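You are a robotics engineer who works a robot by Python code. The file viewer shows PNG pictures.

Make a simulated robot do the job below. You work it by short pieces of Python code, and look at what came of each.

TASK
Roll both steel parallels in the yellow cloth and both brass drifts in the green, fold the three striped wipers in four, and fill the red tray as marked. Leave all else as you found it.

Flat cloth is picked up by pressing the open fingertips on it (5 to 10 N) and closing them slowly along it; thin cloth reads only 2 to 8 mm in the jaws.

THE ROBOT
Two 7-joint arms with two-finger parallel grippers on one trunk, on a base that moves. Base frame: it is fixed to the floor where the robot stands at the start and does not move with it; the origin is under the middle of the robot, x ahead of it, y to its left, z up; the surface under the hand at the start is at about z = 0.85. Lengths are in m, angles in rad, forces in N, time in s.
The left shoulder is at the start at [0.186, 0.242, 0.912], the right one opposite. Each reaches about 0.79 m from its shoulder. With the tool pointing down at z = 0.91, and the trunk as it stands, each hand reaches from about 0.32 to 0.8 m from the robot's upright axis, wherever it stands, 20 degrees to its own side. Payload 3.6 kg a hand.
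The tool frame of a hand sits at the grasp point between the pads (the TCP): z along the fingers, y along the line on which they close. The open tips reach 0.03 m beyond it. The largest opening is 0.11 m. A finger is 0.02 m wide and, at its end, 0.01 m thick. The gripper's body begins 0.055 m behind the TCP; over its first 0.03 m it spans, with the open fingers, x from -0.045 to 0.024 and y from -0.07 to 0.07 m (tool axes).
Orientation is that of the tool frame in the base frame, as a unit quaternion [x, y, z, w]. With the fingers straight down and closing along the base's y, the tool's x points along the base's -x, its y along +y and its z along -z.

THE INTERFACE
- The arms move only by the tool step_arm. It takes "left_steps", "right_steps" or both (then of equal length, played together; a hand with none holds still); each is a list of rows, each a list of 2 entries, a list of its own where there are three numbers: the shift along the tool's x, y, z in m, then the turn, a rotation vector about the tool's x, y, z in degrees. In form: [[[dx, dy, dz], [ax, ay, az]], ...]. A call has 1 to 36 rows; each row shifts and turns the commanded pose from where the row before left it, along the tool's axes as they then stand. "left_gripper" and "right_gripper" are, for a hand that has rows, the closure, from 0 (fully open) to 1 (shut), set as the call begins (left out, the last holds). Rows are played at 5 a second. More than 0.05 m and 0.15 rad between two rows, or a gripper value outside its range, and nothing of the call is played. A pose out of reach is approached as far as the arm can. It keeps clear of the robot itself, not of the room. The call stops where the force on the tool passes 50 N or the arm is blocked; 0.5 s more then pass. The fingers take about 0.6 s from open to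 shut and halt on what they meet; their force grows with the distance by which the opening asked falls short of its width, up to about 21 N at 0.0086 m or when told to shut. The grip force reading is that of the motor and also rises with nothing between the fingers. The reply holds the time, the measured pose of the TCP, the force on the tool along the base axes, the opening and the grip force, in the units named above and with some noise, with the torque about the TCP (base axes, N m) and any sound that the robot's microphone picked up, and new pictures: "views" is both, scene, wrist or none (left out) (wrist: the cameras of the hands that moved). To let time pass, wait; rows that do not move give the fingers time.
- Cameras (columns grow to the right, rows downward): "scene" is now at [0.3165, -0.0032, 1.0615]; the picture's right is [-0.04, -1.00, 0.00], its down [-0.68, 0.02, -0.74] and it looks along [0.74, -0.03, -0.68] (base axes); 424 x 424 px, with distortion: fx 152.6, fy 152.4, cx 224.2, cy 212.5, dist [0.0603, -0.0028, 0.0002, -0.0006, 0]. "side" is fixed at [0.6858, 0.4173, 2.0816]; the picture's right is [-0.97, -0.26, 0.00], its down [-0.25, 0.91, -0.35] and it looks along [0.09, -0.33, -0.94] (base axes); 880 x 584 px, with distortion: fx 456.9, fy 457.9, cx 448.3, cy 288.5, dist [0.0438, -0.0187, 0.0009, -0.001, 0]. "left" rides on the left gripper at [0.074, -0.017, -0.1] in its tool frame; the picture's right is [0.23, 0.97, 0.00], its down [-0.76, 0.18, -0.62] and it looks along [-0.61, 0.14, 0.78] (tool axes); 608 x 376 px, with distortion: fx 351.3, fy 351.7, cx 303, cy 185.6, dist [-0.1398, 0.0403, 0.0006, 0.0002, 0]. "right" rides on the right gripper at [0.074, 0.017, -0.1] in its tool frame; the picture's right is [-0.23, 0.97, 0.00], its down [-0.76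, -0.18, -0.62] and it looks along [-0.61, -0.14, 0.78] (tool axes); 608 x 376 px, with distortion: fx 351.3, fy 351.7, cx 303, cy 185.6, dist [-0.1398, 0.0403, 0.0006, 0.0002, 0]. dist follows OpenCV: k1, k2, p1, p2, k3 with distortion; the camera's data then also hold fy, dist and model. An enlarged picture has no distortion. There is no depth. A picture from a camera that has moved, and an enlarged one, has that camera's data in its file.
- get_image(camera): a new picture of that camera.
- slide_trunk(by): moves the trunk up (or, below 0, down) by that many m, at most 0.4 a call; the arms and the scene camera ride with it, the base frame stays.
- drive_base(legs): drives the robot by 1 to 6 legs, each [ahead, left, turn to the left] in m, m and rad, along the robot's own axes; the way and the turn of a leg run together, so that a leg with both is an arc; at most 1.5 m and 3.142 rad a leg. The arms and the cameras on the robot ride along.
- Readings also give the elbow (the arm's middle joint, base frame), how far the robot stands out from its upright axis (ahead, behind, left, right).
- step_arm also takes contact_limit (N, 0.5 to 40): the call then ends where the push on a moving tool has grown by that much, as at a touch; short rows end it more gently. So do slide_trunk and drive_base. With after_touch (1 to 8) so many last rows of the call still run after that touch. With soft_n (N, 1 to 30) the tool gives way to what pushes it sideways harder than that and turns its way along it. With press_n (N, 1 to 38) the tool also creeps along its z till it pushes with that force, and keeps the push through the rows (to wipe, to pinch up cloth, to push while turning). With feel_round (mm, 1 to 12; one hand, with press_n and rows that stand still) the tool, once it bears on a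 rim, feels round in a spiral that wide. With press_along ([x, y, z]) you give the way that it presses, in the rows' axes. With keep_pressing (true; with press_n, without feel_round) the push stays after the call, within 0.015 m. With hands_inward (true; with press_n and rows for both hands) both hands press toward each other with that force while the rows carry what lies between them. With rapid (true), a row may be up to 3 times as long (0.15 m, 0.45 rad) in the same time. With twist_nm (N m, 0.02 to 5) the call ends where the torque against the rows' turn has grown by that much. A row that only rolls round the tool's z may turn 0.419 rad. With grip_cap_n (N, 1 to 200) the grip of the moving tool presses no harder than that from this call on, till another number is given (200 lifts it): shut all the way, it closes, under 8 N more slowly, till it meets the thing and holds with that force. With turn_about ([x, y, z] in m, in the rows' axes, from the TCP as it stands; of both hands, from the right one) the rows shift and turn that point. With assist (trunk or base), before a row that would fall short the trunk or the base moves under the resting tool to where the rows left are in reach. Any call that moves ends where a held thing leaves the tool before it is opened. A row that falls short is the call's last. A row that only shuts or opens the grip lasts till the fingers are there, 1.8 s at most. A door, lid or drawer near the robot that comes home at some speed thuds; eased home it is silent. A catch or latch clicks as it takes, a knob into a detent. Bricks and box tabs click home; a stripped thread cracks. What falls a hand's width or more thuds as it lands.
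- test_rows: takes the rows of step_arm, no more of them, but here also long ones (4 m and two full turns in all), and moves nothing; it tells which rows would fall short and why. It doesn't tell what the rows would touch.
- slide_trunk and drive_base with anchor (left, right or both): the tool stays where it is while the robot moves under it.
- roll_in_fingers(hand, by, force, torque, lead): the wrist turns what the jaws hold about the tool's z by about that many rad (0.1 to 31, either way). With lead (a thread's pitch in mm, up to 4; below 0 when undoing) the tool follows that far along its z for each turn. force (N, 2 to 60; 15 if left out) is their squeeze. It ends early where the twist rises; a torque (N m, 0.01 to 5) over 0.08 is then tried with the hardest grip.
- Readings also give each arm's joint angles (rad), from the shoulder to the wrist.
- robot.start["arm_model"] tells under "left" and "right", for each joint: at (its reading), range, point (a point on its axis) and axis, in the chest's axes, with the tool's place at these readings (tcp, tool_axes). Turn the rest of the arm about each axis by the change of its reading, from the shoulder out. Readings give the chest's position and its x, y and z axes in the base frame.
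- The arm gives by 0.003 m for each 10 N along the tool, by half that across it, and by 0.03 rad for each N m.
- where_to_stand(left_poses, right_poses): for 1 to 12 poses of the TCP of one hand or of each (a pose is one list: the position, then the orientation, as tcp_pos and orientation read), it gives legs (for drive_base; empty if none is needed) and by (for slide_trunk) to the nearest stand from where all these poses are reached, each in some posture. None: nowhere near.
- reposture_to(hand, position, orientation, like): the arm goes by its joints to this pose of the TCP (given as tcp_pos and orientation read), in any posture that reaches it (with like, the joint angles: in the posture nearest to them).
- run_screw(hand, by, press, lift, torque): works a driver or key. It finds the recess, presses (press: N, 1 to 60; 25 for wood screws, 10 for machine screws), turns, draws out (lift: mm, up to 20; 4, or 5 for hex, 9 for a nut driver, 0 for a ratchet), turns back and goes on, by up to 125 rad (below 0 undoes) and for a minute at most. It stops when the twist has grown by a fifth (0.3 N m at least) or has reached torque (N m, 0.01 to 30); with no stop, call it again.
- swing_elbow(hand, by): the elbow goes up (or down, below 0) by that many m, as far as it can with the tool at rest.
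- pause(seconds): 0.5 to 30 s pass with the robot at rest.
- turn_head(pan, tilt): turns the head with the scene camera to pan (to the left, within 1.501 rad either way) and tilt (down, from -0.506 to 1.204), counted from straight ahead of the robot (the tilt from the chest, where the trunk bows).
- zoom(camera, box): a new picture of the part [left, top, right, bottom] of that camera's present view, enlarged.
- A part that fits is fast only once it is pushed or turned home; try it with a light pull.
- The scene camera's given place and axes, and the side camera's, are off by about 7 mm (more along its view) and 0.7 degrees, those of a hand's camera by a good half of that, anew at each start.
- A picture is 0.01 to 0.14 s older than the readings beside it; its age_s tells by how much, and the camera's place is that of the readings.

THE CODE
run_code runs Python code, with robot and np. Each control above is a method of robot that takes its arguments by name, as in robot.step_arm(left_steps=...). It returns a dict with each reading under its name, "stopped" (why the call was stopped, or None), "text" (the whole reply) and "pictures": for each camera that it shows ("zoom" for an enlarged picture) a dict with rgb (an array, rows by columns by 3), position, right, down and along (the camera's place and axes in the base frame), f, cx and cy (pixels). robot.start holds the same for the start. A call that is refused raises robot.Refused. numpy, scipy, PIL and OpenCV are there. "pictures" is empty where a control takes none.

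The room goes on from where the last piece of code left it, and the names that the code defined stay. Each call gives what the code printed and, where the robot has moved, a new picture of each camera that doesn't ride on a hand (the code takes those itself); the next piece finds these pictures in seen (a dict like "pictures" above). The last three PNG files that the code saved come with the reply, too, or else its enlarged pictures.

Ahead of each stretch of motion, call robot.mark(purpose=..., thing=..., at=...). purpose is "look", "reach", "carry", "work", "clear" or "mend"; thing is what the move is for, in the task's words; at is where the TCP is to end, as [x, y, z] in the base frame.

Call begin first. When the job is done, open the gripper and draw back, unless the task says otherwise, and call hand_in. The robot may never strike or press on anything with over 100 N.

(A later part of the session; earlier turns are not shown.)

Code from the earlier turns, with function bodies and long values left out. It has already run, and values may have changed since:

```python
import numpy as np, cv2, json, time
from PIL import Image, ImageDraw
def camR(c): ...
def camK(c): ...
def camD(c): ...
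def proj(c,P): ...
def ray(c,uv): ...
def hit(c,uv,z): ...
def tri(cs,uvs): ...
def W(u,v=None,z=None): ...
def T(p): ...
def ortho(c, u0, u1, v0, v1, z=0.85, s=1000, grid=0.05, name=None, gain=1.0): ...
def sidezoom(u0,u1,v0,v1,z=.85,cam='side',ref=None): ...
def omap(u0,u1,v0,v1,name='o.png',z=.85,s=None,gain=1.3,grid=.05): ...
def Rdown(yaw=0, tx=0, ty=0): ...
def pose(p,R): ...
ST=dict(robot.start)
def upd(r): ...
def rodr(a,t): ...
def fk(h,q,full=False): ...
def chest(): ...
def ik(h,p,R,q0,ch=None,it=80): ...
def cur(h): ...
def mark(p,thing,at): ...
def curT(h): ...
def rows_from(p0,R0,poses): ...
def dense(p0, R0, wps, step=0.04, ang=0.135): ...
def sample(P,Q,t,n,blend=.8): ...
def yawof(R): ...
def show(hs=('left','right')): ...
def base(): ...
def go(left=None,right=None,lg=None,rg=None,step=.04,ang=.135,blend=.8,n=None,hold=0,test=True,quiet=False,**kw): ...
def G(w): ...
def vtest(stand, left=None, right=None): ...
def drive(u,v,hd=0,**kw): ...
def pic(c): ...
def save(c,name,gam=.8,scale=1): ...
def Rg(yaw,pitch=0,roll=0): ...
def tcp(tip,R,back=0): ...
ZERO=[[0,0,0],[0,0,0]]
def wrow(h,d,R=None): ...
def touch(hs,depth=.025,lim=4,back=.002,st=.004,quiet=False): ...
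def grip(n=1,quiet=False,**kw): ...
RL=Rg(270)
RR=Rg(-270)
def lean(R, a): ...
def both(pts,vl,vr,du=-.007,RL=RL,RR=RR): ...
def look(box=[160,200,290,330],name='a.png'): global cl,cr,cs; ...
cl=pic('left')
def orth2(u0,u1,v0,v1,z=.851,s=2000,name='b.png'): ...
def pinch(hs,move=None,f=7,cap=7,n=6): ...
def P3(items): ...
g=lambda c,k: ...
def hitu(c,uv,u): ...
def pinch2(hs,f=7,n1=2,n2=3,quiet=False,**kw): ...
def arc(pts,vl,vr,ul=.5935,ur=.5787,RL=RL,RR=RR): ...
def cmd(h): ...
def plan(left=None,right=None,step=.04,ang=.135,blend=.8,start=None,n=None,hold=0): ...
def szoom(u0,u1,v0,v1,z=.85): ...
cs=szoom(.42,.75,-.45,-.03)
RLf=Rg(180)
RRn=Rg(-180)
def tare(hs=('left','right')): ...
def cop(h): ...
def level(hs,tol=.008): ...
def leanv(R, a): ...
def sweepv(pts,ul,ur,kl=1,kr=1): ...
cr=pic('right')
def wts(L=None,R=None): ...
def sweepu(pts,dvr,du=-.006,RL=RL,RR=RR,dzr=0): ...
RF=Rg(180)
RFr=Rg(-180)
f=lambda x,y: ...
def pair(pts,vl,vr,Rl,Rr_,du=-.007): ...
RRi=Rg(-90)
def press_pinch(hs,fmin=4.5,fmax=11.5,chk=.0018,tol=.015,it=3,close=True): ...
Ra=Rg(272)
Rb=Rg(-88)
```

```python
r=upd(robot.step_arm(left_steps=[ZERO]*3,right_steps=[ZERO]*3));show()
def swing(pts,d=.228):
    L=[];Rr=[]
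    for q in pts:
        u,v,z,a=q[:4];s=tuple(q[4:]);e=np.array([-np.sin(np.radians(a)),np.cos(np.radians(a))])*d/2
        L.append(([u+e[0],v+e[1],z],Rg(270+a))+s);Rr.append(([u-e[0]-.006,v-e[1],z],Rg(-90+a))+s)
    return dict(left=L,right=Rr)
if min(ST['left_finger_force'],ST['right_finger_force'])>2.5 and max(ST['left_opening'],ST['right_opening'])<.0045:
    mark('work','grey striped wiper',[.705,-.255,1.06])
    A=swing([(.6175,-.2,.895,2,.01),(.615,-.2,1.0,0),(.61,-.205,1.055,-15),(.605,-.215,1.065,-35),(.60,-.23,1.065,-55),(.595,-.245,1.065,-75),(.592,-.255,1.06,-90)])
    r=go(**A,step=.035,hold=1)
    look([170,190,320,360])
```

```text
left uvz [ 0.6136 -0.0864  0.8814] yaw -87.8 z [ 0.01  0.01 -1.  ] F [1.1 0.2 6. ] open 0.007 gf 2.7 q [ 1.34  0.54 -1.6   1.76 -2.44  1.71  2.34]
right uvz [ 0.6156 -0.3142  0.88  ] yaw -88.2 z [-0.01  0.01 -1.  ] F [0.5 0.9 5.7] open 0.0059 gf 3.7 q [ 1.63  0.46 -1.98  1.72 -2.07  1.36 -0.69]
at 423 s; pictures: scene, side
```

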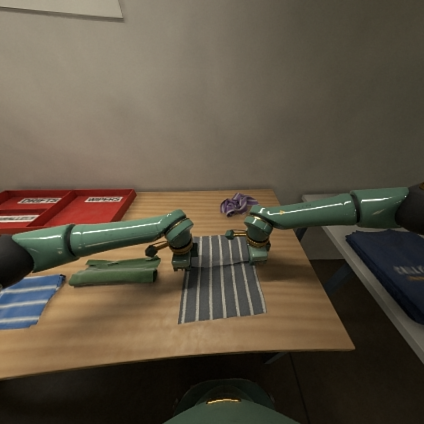

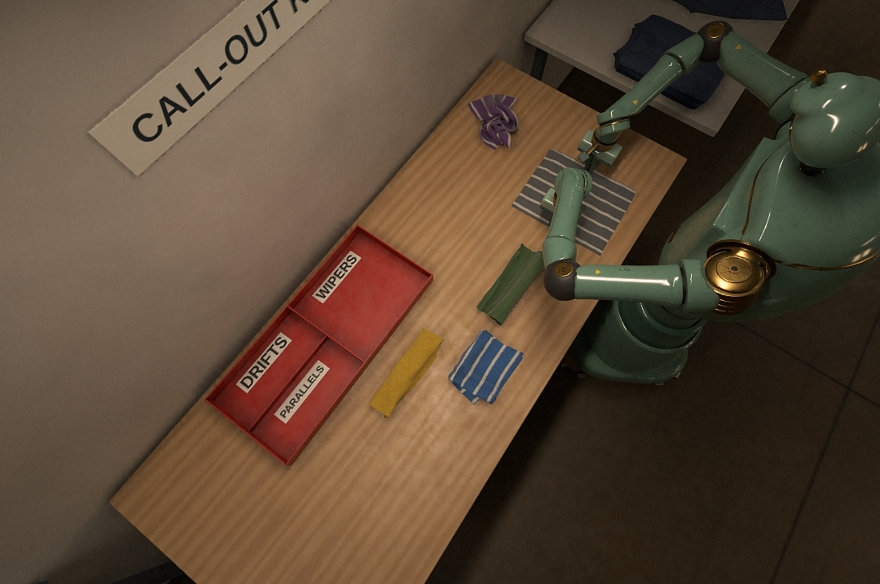

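```python
t0=ST['t'];r=grip(1,left=1,right=1);print(ST['t']-t0)
```

```text
left uvz [ 0.6136 -0.0864  0.8814] yaw -87.8 z [ 0.01  0.01 -1.  ] F [1.2 0.2 6. ] open 0.007 gf 2.0 q [ 1.34  0.54 -1.6   1.76 -2.44  1.71  2.34]
right uvz [ 0.6156 -0.3142  0.88  ] yaw -88.2 z [-0.01  0.01 -1.  ] F [0.4 1.  5.7] open 0.0059 gf 3.9 q [ 1.63  0.46 -1.98  1.72 -2.07  1.36 -0.69]
0.30000000000001137
at 423 s; pictures: scene, side
```

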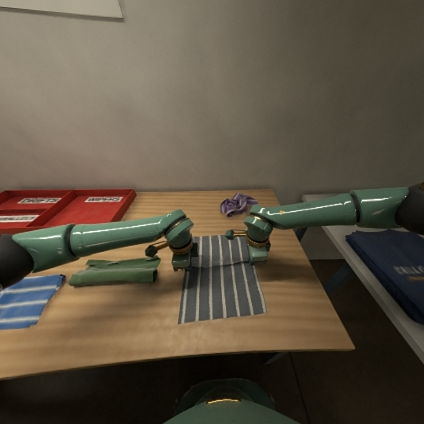

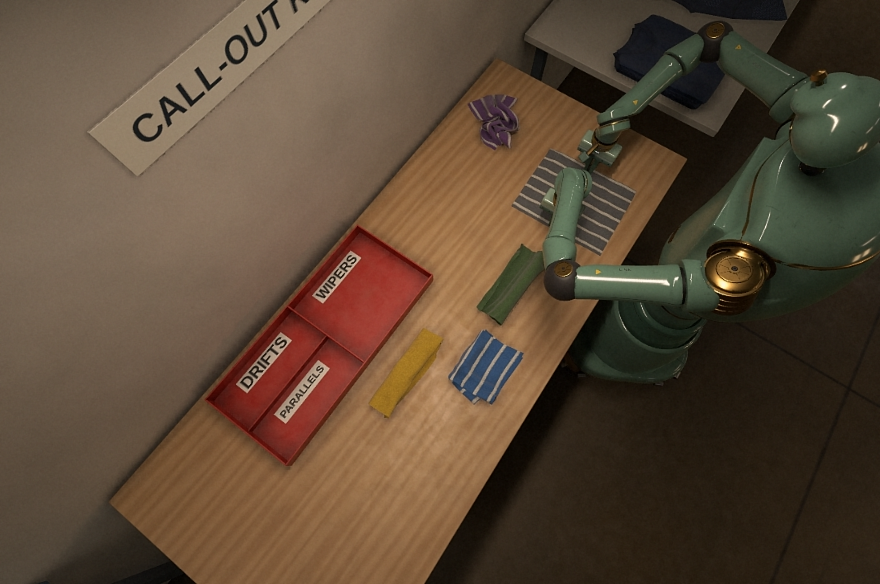

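```python
t0=ST['t'];r=grip(1,left=.97,right=.97);print(ST['t']-t0)
t0=ST['t'];r=grip(1,left=1,right=1);print(ST['t']-t0)
```

```text
left uvz [ 0.6141 -0.0863  0.8815] yaw -87.8 z [ 0.01  0.01 -1.  ] F [0.4 0.  0.6] open 0.0034 gf 0.7 q [ 1.34  0.54 -1.6   1.76 -2.44  1.71  2.33]
right uvz [ 0.6157 -0.3143  0.8804] yaw -88.2 z [-0.01  0.01 -1.  ] F [-0.4 -0.3  1.2] open 0.0034 gf 0.8 q [ 1.63  0.46 -1.98  1.72 -2.07  1.36 -0.69]
1.5
left uvz [ 0.6146 -0.0864  0.8814] yaw -88.1 z [ 0.  0. -1.] F [ 0.1 -0.1  1.5] open 0.0025 gf 21.4 q [ 1.34  0.54 -1.6   1.75 -2.43  1.71  2.33]
right uvz [ 0.6161 -0.3143  0.8804] yaw -88.2 z [-0.01  0.01 -1.  ] F [-0.5 -0.3  1.3] open 0.0025 gf 20.8 q [ 1.63  0.45 -1.98  1.72 -2.07  1.36 -0.69]
0.6000000000000227
at 425 s; pictures: scene, side
```

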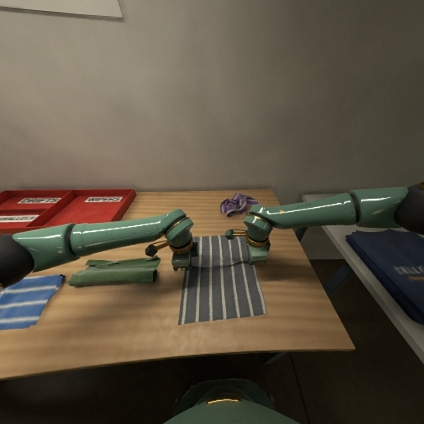

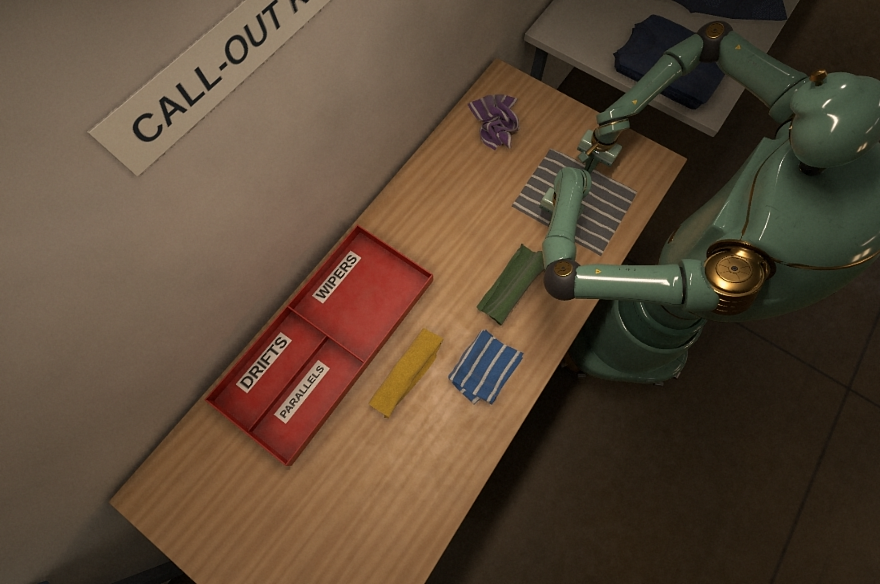

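```python
mark('work','grey striped wiper',[.705,-.255,1.06])
A=swing([(.6185,-.2,.895,2,.01),(.615,-.2,1.0,0),(.61,-.205,1.055,-15),(.605,-.215,1.065,-35),(.60,-.23,1.065,-55),(.595,-.245,1.065,-75),(.592,-.255,1.06,-90)])
r=go(**A,step=.035,hold=1)
look([170,190,320,360])
```

```text
t 429.2 rows 18 {"left joints allow a turn about the tool's z of": [3.491, -2.618], "right joints allow a turn about the tool's z of": [2.269, -4.363]}
left uvz [ 0.704  -0.2546  1.0571] yaw 179.9 z [ 0.  0. -1.] F [ 0.2 -0.  -0.1] open 0.0025 gf 21.4 q [ 1.81 -0.08 -1.7   0.99 -1.98  1.85  0.47]
right uvz [ 0.4704 -0.2566  1.0575] yaw -179.8 z [ 0.  0. -1.] F [-0.4 -0.3  0. ] open 0.0025 gf 20.9 q [ 1.82  0.4  -1.58  2.27 -2.04  1.85  1.28]
at 429 s; pictures: scene, side, a.png
```

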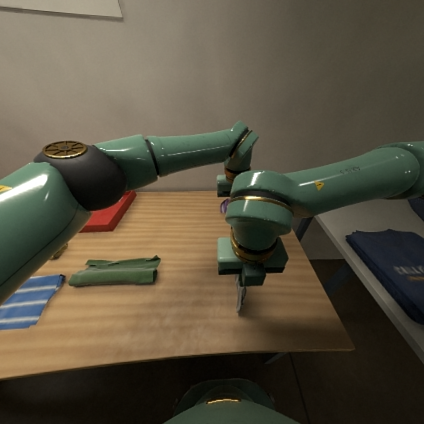

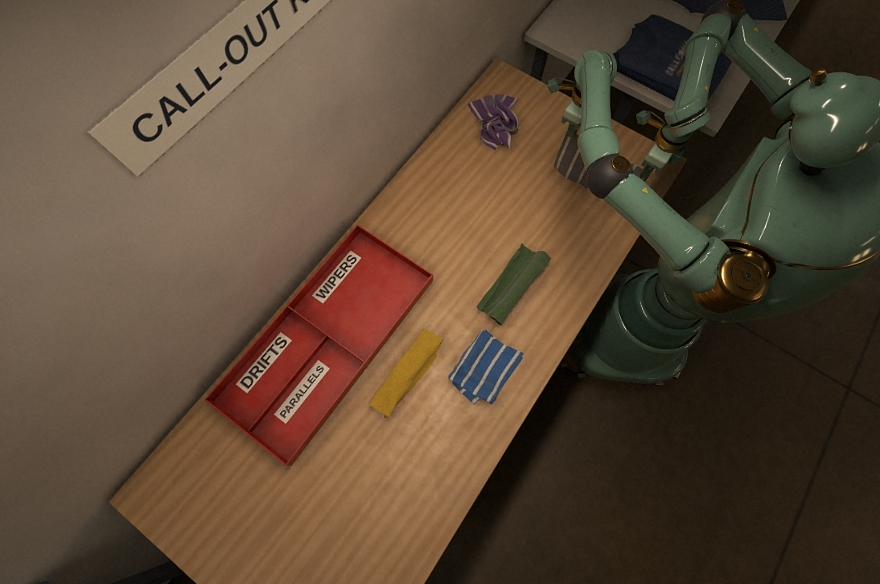

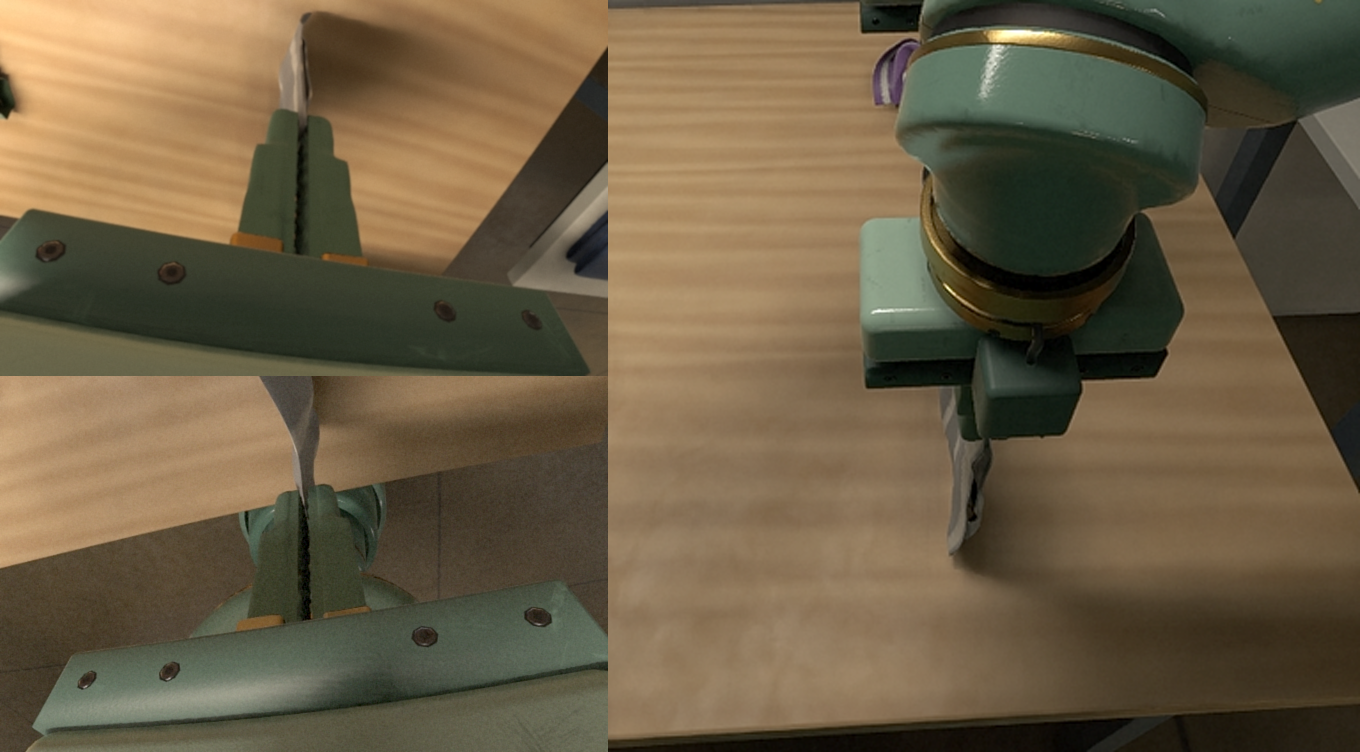

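```python
mark('work','grey striped wiper',[.704,-.075,.886])
A=sweepv([(-.232,1.014,0),(-.112,.885,-24),(-.090,.861,-30,.015)],.705,.469,kr=.42)
r=go(**A,step=.026)
look([170,200,300,350])
```

```text
t 432.0 rows 11 {"left joints allow a turn about the tool's z of": [3.142, -2.793], "right joints allow a turn about the tool's z of": [2.094, -4.363]}
left uvz [ 0.7058 -0.0747  0.8866] yaw -179.8 z [ 0.   -0.5  -0.87] F [ 0.2 -0.2  0.1] open 0.0025 gf 20.8 q [ 1.27  0.61 -1.45  1.36 -1.79  1.24  0.27]
right uvz [ 0.4697 -0.083   0.89  ] yaw 179.8 z [ 0.   -0.22 -0.98] F [-0.1 -0.7  1.4] open 0.0025 gf 20.9 q [ 1.53 -0.35 -1.92  1.44 -2.18  1.78  1.26]
at 432 s; pictures: scene, side, a.png
```

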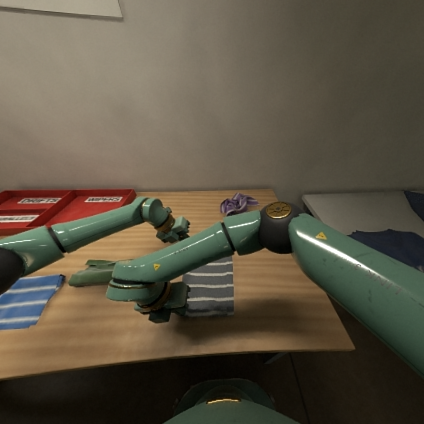

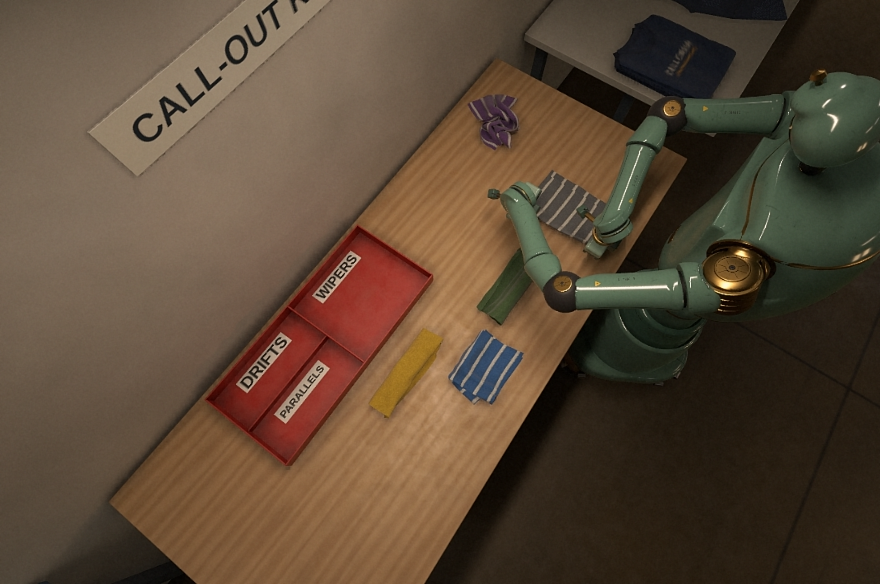

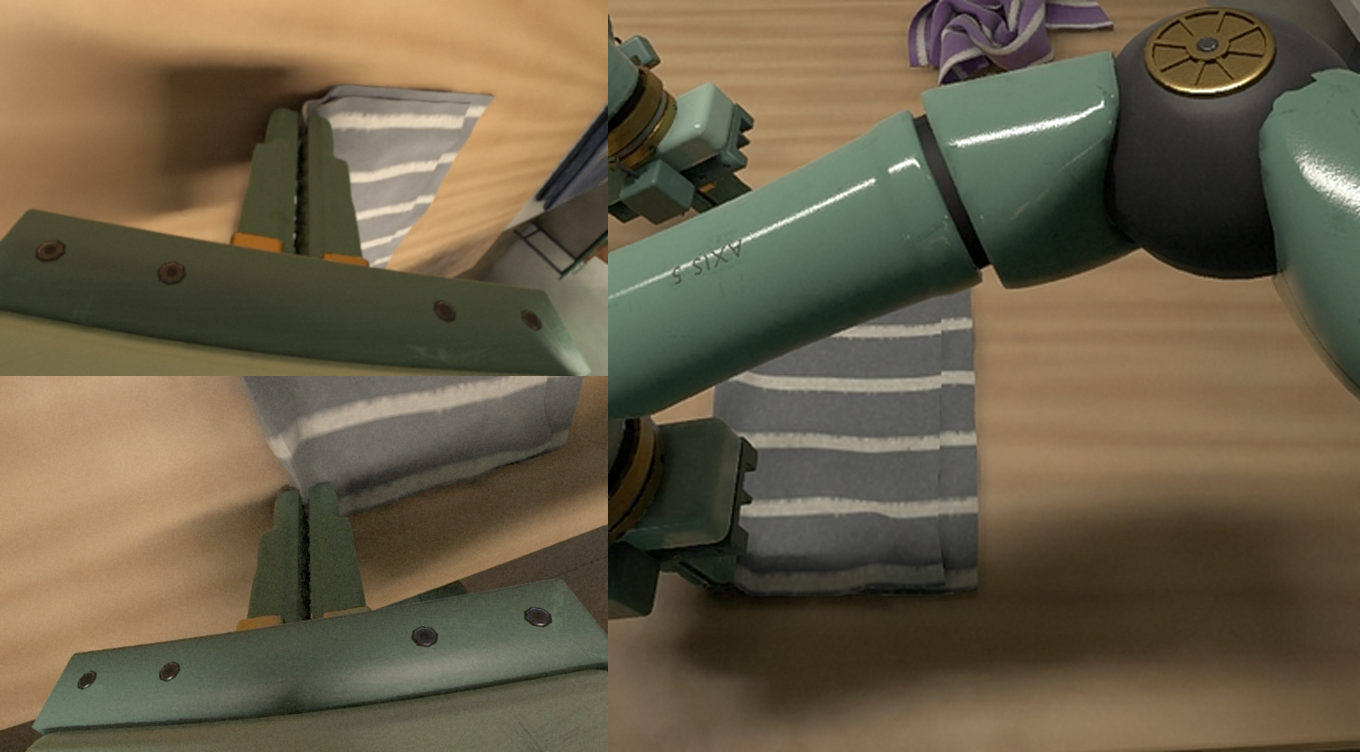

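```python
mark('clear','grey striped wiper',[.705,-.06,.93])
grip(1,left=G(.016),right=G(.016),quiet=True)
mark('reach','grey striped wiper',[.595,-.07,.945])
Rc=leanv(RR,8)
r=go(left=[([.706,-.060,.913],leanv(RLf,-30),.015),([.695,-.045,.955],leanv(Rg(200),-15)),([.61,-.04,.96],Rg(255)),([.595,-.07,.945],RL)],
     right=[([.47,-.078,.916],leanv(RRn,-12),.015),([.48,-.135,.955],Rg(-205)),([.56,-.25,.96],Rg(-255)),([.588,-.245,.945],Rc)],lg=G(.042),rg=G(.042),ang=.145)
look([170,205,290,345])
a=ortho(cs,.42,.76,-.30,-.04,z=.852,s=2200,grid=.02,name='b.png',gain=1.2)
b=ortho(cl,.53,.66,-.14,-.04,z=.853,s=2877,grid=.01,name='b.png');c=ortho(cr,.52,.65,-.28,-.18,z=.853,s=2877,grid=.01,name='b.png',gain=1.3)
bc=np.vstack([b,c]);bc=cv2.resize(bc,(bc.shape[1],a.shape[0]))
Image.fromarray(np.hstack([a,bc])).save('b.png')
```

```text
t 435.9 rows 14 {"left joints allow a turn about the tool's z of": [5.585, -1.047], "right joints allow a turn about the tool's z of": [0.873, -5.585]}
left uvz [ 0.5951 -0.0695  0.9443] yaw -89.8 z [ 0. -0. -1.] F [ 0.4 -0.3 -0.1] open 0.0425 gf 0.0 q [ 1.43  0.64 -1.54  1.94 -2.4   1.85  2.29]
right uvz [ 0.5896 -0.2452  0.9459] yaw 90.1 z [-0.01  0.14 -0.99] F [-0.5 -0.2  0.6] open 0.0415 gf 0.0 q [ 1.39  0.43 -1.49  1.84 -2.36  1.76  2.42]
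at 436 s; pictures: scene, side, a.png, b.png
```

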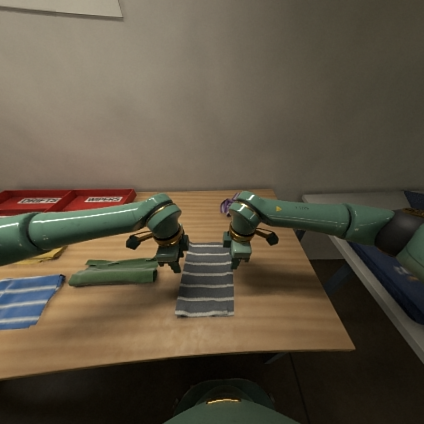

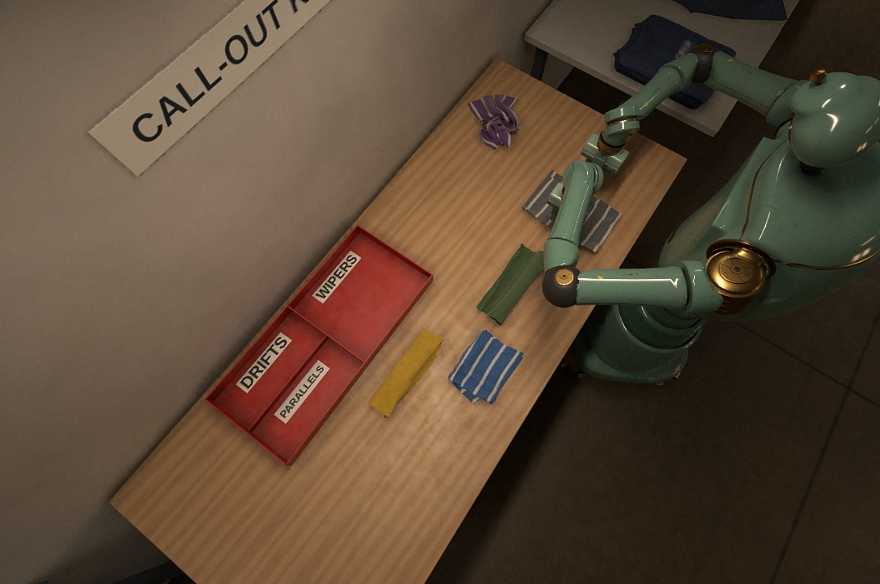

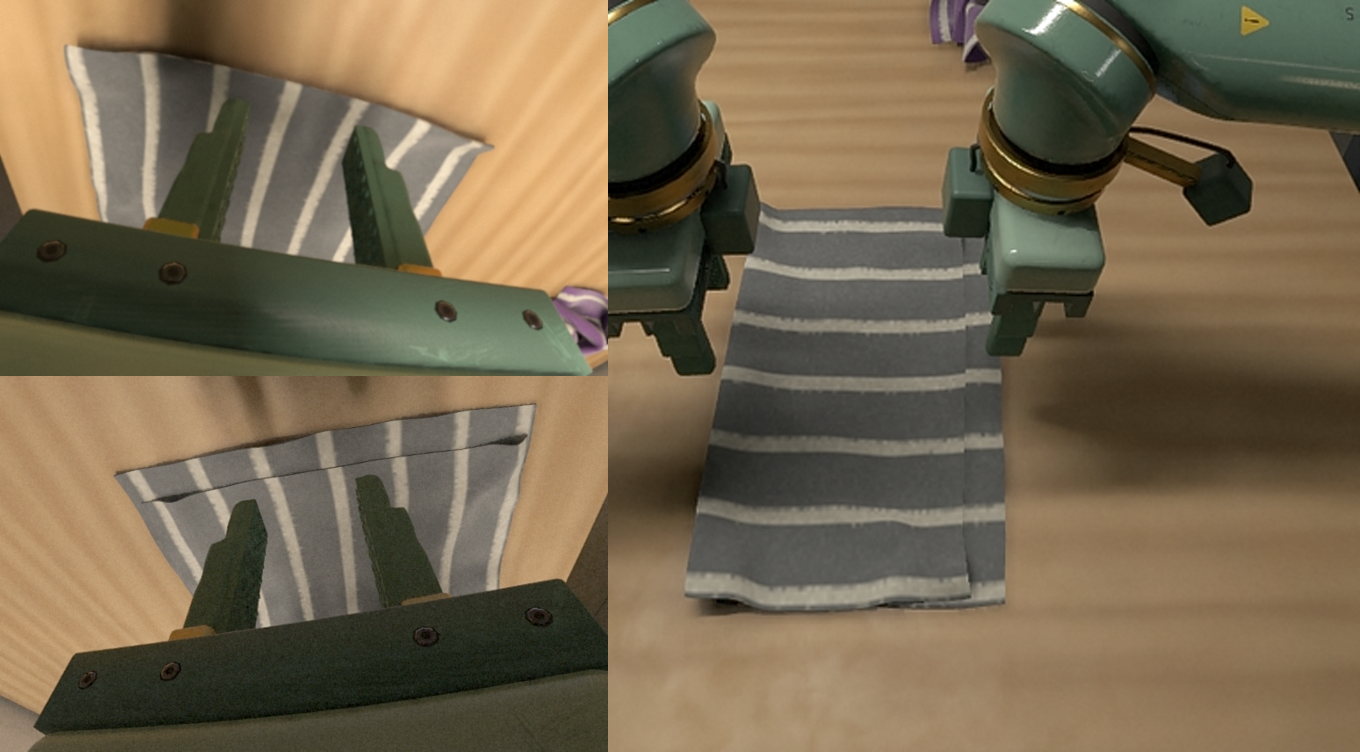

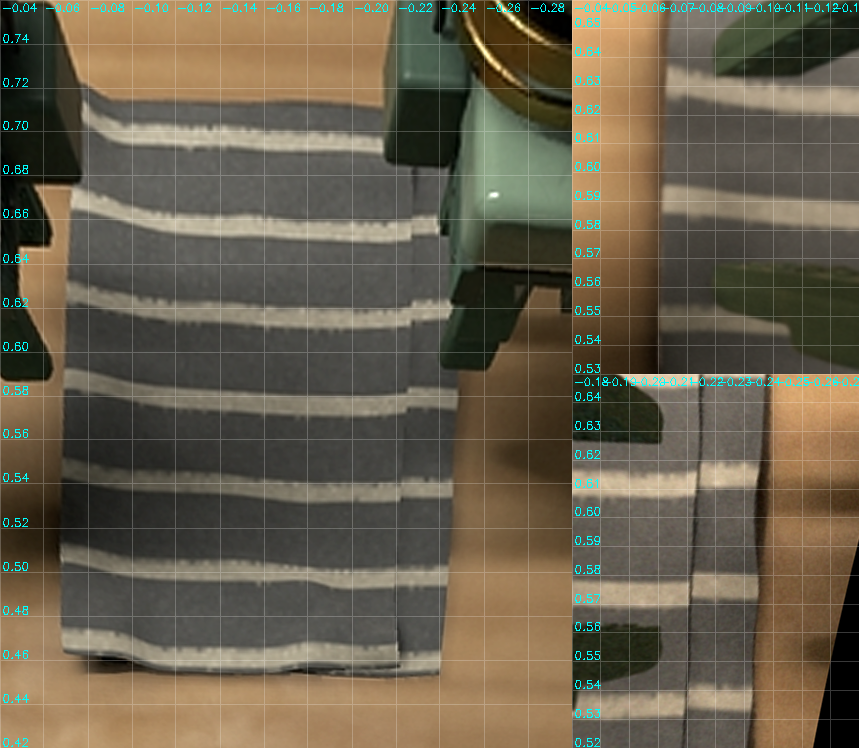

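```python
def press_pinch(hs,fmin=4.5,fmax=11.5,chk=.0018,tol=.016,it=3,close=True,c1=.96):
    lev=set()
    for k in range(it):
        a={}
        for h in hs:
            F,y,x=cop(h);dz=0;rx=0
            if F<fmin or F>fmax: dz=float(np.clip((7.5-F)*.00035,-.003,.003))
            if abs(y)>tol and F>2.5 and h not in lev: rx=float(np.clip(-y*24,-.6,.6));lev.add(h)
            print(h,'cop',np.round([F,y,x],4),'fix',round(dz,4),round(rx,2))
            if dz or rx:
                w=wrow(h,[0,0,-dz]);a[h+'_steps']=[[w[0],[rx,0,0]]]
        if not a:break
        upd(robot.step_arm(**a))
    if not close:return
    t0=ST['t'];r=grip(1,**{h:c1 for h in hs});t1=ST['t']
    r=grip(1,**{h:1 for h in hs});print('times',round(t1-t0,1),round(ST['t']-t1,1))
    ok=all(ST[h+'_opening']>chk for h in hs);print('held' if ok else 'EMPTY');return ok
Ra=Rg(267.5,0,-.3);Rb=leanv(Rg(-272.5,0,-.6),7)
tare()
mark('reach','grey striped wiper',[.5955,-.075,.88])
r=go(left=[([.5955,-.075,.90],Ra),([.5955,-.075,.8798],Ra,.01)],right=[(tcp([.582,-.2205,.87],Rb),Rb),(tcp([.582,-.2205,.8515],Rb),Rb,.01)],step=.025)
press_pinch(['left','right'])
z1=robot.zoom(camera='right',box=[200,50,420,190])['pictures']['zoom']
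z2=robot.zoom(camera='left',box=[200,70,420,210])['pictures']['zoom']
Image.fromarray(np.hstack([g(z2,.7),g(z1,.5)])).save('a.png')
```

```text
t 437.2 rows 4 {"left joints allow a turn about the tool's z of": [5.585, -1.047], "right joints allow a turn about the tool's z of": [0.698, -5.76]}
left uvz [ 0.5945 -0.0753  0.8813] yaw -92.8 z [ 0.01  0.   -1.  ] F [-0.4  1.4  6.7] open 0.0425 gf 0.0 q [ 1.31  0.6  -1.59  1.85 -2.47  1.73  2.27]
right uvz [ 0.5815 -0.2237  0.8826] yaw 87.6 z [-0.    0.12 -0.99] F [ 0.2 -0.9  5.6] open 0.0416 gf 0.0 q [ 1.27  0.35 -1.55  1.74 -2.46  1.68  2.5 ]
left cop [ 6.8046 -0.0028 -0.007 ] fix 0 0
right cop [5.0511 0.0074 0.0073] fix 0 0
left uvz [ 0.5946 -0.0753  0.8813] yaw -92.9 z [ 0.01 -0.01 -1.  ] F [-0.4 -0.4  6.7] open 0.005 gf 2.8 q [ 1.31  0.6  -1.58  1.85 -2.47  1.72  2.27]
right uvz [ 0.5821 -0.2235  0.8831] yaw 87.5 z [-0.    0.12 -0.99] F [-0.5 -0.8  6.4] open 0.0082 gf 9.0 q [ 1.27  0.35 -1.55  1.74 -2.46  1.68  2.5 ]
left uvz [ 0.5946 -0.0752  0.8813] yaw -92.9 z [ 0.01 -0.01 -1.  ] F [-0.3 -0.7  5.7] open 0.005 gf 2.8 q [ 1.31  0.61 -1.58  1.85 -2.47  1.72  2.27]
right uvz [ 0.5821 -0.2235  0.8831] yaw 87.5 z [-0.    0.12 -0.99] F [-0.3 -0.7  6. ] open 0.0082 gf 8.8 q [ 1.27  0.35 -1.55  1.74 -2.46  1.68  2.5 ]
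times 1.1 5.2
held
at 444 s; pictures: scene, side, a.png
```

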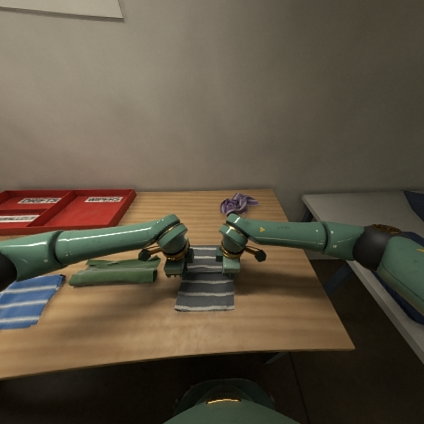

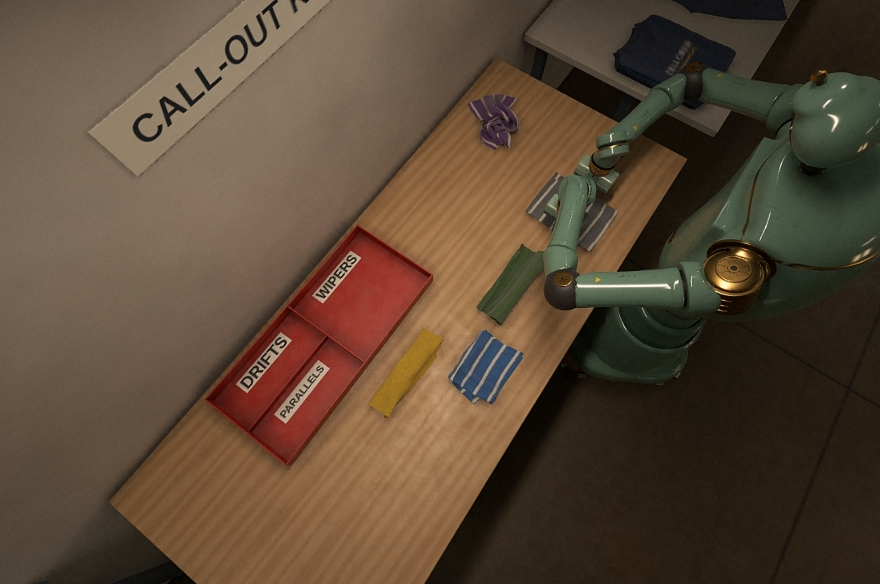

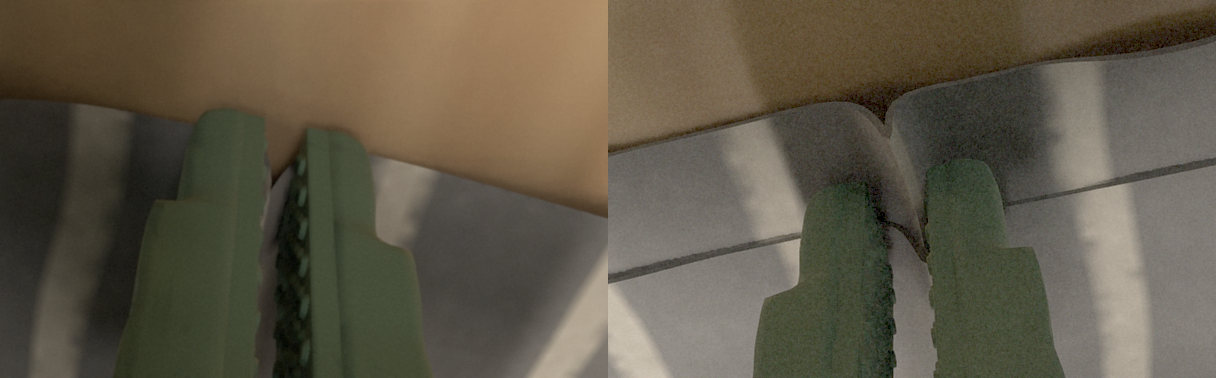

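```python
def firm(hs,c=None):
    a={h+'_steps':[wrow(h,[0,0,max(cop(h)[0]-1,0)*.00032])] for h in hs}
    if c:a.update({h+'_gripper':c for h in hs})
    t0=ST['t'];upd(robot.step_arm(**a));show(hs)
    r=grip(1,**{h:1 for h in hs});print('time',round(ST['t']-t0,1))
firm(['left','right'],.965)
```

```text
left uvz [ 0.5946 -0.0753  0.8815] yaw -92.9 z [ 0.   -0.01 -1.  ] F [ 0.1 -0.3  1.7] open 0.0049 gf 2.6 q [ 1.31  0.6  -1.58  1.85 -2.47  1.73  2.27]
right uvz [ 0.5823 -0.2234  0.8834] yaw 87.5 z [-0.    0.12 -0.99] F [-0.9 -0.7  5.4] open 0.008 gf 8.9 q [ 1.27  0.35 -1.55  1.74 -2.46  1.68  2.5 ]
left uvz [ 0.5947 -0.0754  0.8816] yaw -92.9 z [ 0. -0. -1.] F [ 0.2 -0.3  1.3] open 0.0049 gf 2.5 q [ 1.31  0.6  -1.58  1.85 -2.47  1.73  2.27]
right uvz [ 0.5823 -0.2234  0.8834] yaw 87.5 z [-0.01  0.12 -0.99] F [-0.8 -0.7  5.4] open 0.008 gf 8.7 q [ 1.27  0.35 -1.55  1.74 -2.46  1.68  2.5 ]
time 5.6
at 449 s; pictures: scene, side
```

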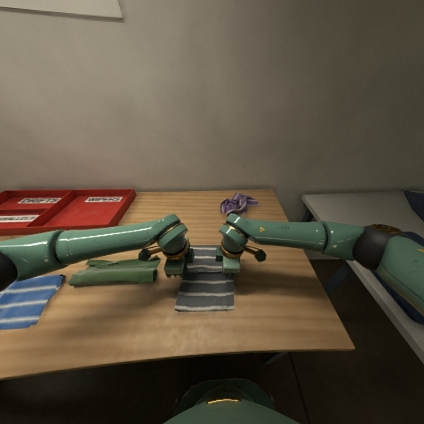

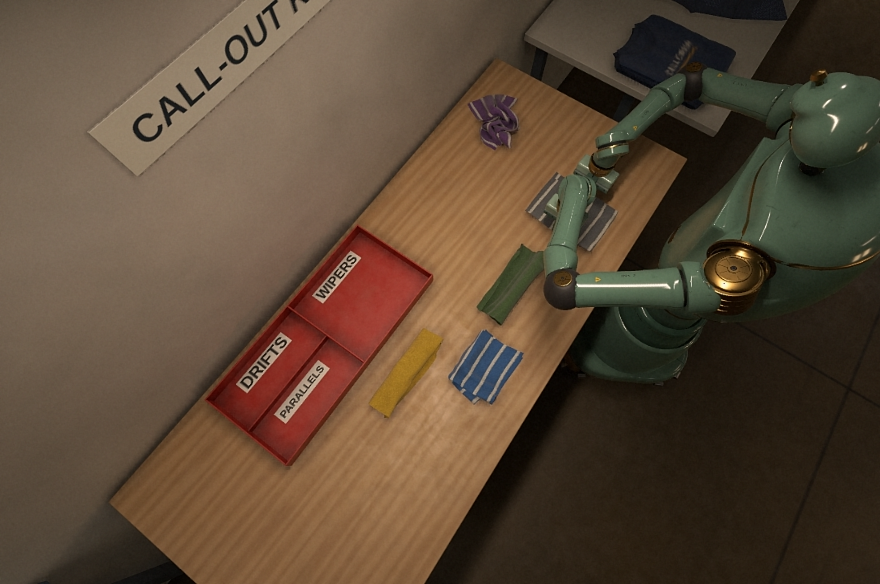

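```python
t0=ST['t'];r=grip(1,left=.995,right=.995);print(ST['t']-t0);print(r['text'][-400:])
```

```text
left uvz [ 0.5947 -0.0754  0.8816] yaw -92.9 z [ 0. -0. -1.] F [ 0.2 -0.2  1.5] open 0.0049 gf 2.9 q [ 1.31  0.6  -1.58  1.85 -2.47  1.73  2.27]
right uvz [ 0.5823 -0.2234  0.8834] yaw 87.5 z [-0.01  0.12 -0.99] F [-0.8 -0.8  5.4] open 0.008 gf 8.2 q [ 1.27  0.35 -1.55  1.74 -2.46  1.68  2.5 ]
0.2999999999999545
a turn about the tool's z of: [5.585, -1.047]
right joints allow a turn about the tool's z of: [0.698, -5.76]
trunk travel left (down, up): [-0.336, 0.428]
robot x, y, heading: [0.0908, -0.251, -0.349]
stands out: [0.48, 0.31, 0.45, 0.38]
chest position: [0.1285, -0.2628, 1.2221]
chest axes: [[0.9325, -0.3416, -0.1175], [0.344, 0.939, 0.0], [0.1103, -0.0404, 0.9931]]
head pan, tilt: [-0.035, 0.74]
at 449 s; pictures: scene, side
```

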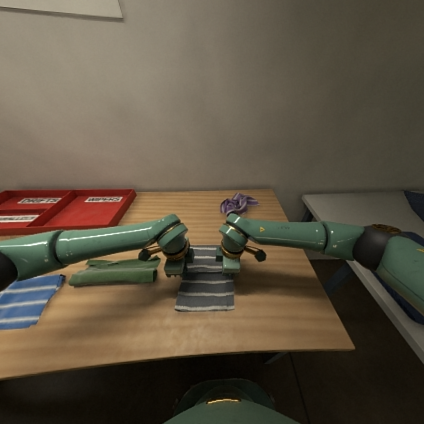

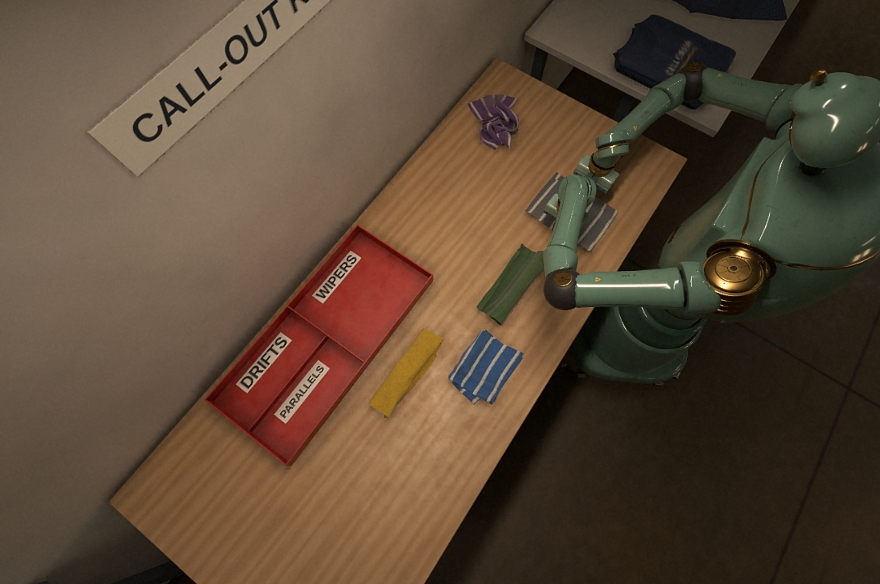

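```python
mark('work','grey striped wiper',[.59,-.075,1.02])
r=upd(robot.step_arm(left_steps=[wrow('left',[0,0,.003])],right_steps=[wrow('right',[0,0,.005])]));show()
t0=ST['t'];r=grip(1,left=1,right=1);print(ST['t']-t0)
```

```text
left uvz [ 0.595  -0.0753  0.8837] yaw -92.9 z [ 0. -0. -1.] F [ 0.4 -0.1 -0.2] open 0.0049 gf 2.8 q [ 1.31  0.6  -1.58  1.86 -2.47  1.73  2.27]
right uvz [ 0.5819 -0.2231  0.8875] yaw 87.6 z [-0.01  0.12 -0.99] F [ 0.2 -0.2  1.4] open 0.0065 gf 5.2 q [ 1.28  0.35 -1.54  1.75 -2.46  1.69  2.5 ]
left uvz [ 0.5951 -0.0752  0.8837] yaw -92.9 z [ 0. -0. -1.] F [ 0.4 -0.1 -0.3] open 0.0049 gf 2.2 q [ 1.31  0.6  -1.58  1.86 -2.47  1.73  2.27]
right uvz [ 0.5818 -0.2231  0.8875] yaw 87.6 z [-0.01  0.12 -0.99] F [-0.1 -0.1  1.5] open 0.0065 gf 5.7 q [ 1.28  0.35 -1.54  1.75 -2.46  1.69  2.5 ]
0.30000000000001137
at 450 s; pictures: scene, side
```

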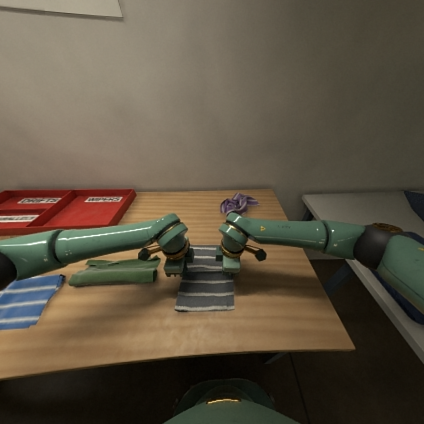

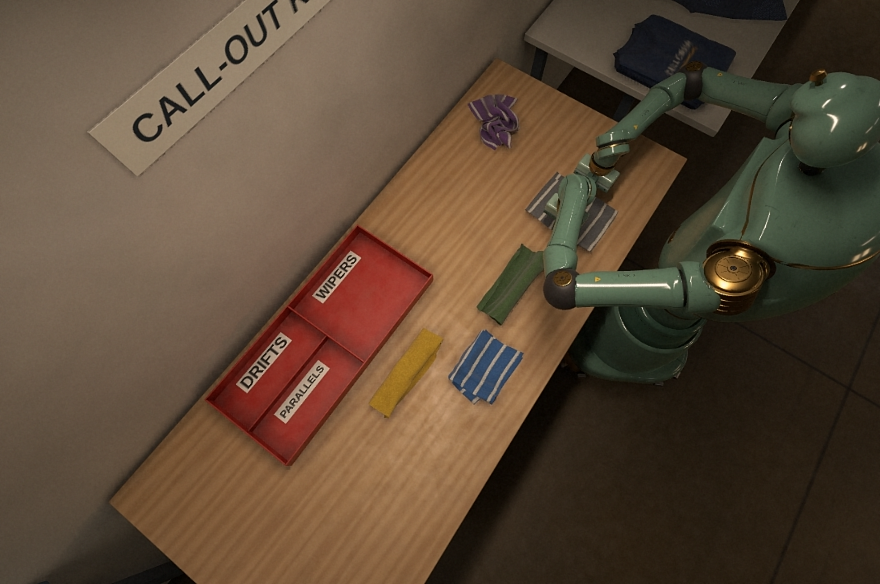

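```python
t0=ST['t'];r=grip(1,left=.955,right=.945);print(ST['t']-t0)
t0=ST['t'];r=grip(1,left=1,right=1);print(ST['t']-t0)
z1=robot.zoom(camera='right',box=[200,50,420,190])['pictures']['zoom']
z2=robot.zoom(camera='left',box=[200,70,420,210])['pictures']['zoom']
Image.fromarray(np.hstack([g(z2,.7),g(z1,.5)])).save('a.png')
```

```text
left uvz [ 0.5951 -0.0753  0.8837] yaw -92.9 z [ 0. -0. -1.] F [ 0.4 -0.1 -0.2] open 0.0049 gf 2.9 q [ 1.31  0.6  -1.58  1.86 -2.47  1.73  2.27]
right uvz [ 0.5818 -0.2231  0.8875] yaw 87.6 z [-0.01  0.12 -0.99] F [ 0.1 -0.2  1.5] open 0.0065 gf 5.3 q [ 1.28  0.35 -1.54  1.75 -2.46  1.69  2.5 ]
0.5
left uvz [ 0.5951 -0.0753  0.8836] yaw -92.9 z [ 0. -0. -1.] F [ 0.3 -0.2 -0.3] open 0.0049 gf 2.4 q [ 1.31  0.6  -1.58  1.86 -2.47  1.73  2.27]
right uvz [ 0.5817 -0.2231  0.8874] yaw 87.6 z [-0.01  0.12 -0.99] F [0.  0.  1.5] open 0.0065 gf 5.3 q [ 1.28  0.35 -1.54  1.75 -2.46  1.69  2.5 ]
5.199999999999989
at 456 s; pictures: scene, side, a.png
```

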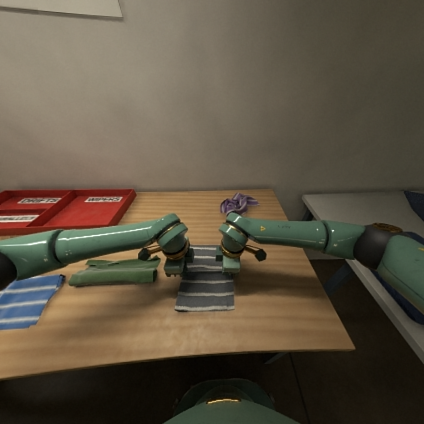

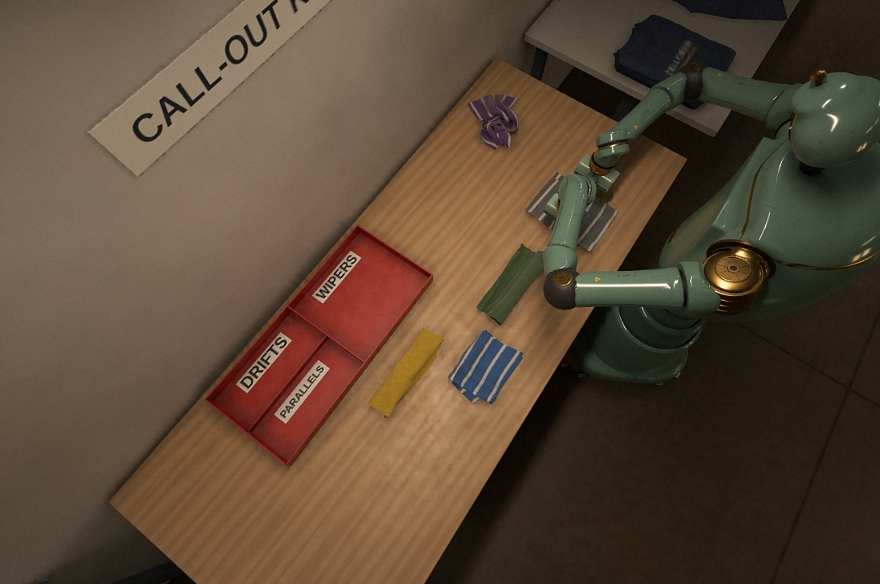

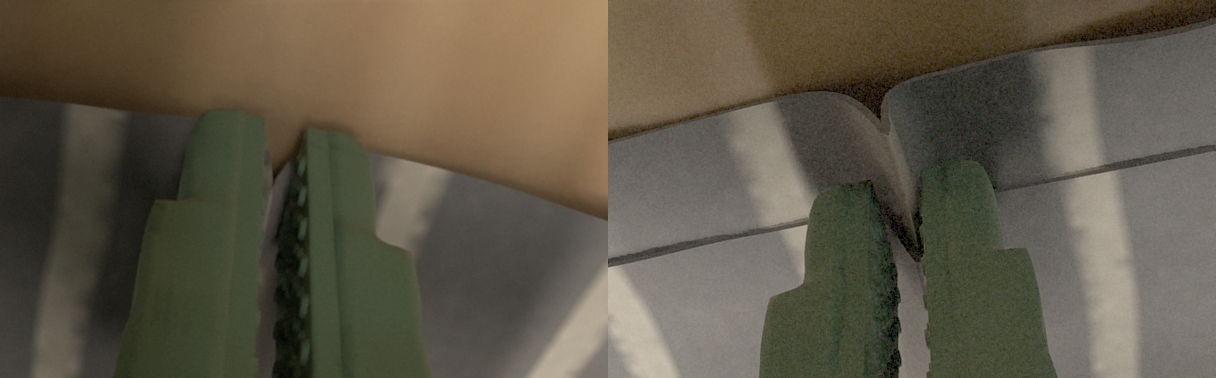

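```python
Rc=leanv(RR,7)
r=go(left=[([.594,-.075,.91],Ra,.014),([.57,-.075,1.02],RL)],right=[([.582,-.2231,.912],Rb,.014),([.563,-.2235,1.021],Rc)],step=.026,hold=1)
look([170,205,290,335])
```

```text
t 460.7 rows 8 {"left joints allow a turn about the tool's z of": [5.585, -1.047], "right joints allow a turn about the tool's z of": [0.873, -5.76]}
left uvz [ 0.5701 -0.0751  1.0208] yaw -89.8 z [-0. -0. -1.] F [ 0.4  0.  -0.3] open 0.0049 gf 3.0 q [ 1.57  0.65 -1.46  2.07 -2.31  2.02  2.31]
right uvz [ 0.5639 -0.2239  1.0217] yaw 90.1 z [-0.01  0.12 -0.99] F [-0.4 -0.1  0. ] open 0.0053 gf 3.1 q [ 1.53  0.37 -1.43  1.93 -2.3   1.93  2.49]
at 461 s; pictures: scene, side, a.png
```

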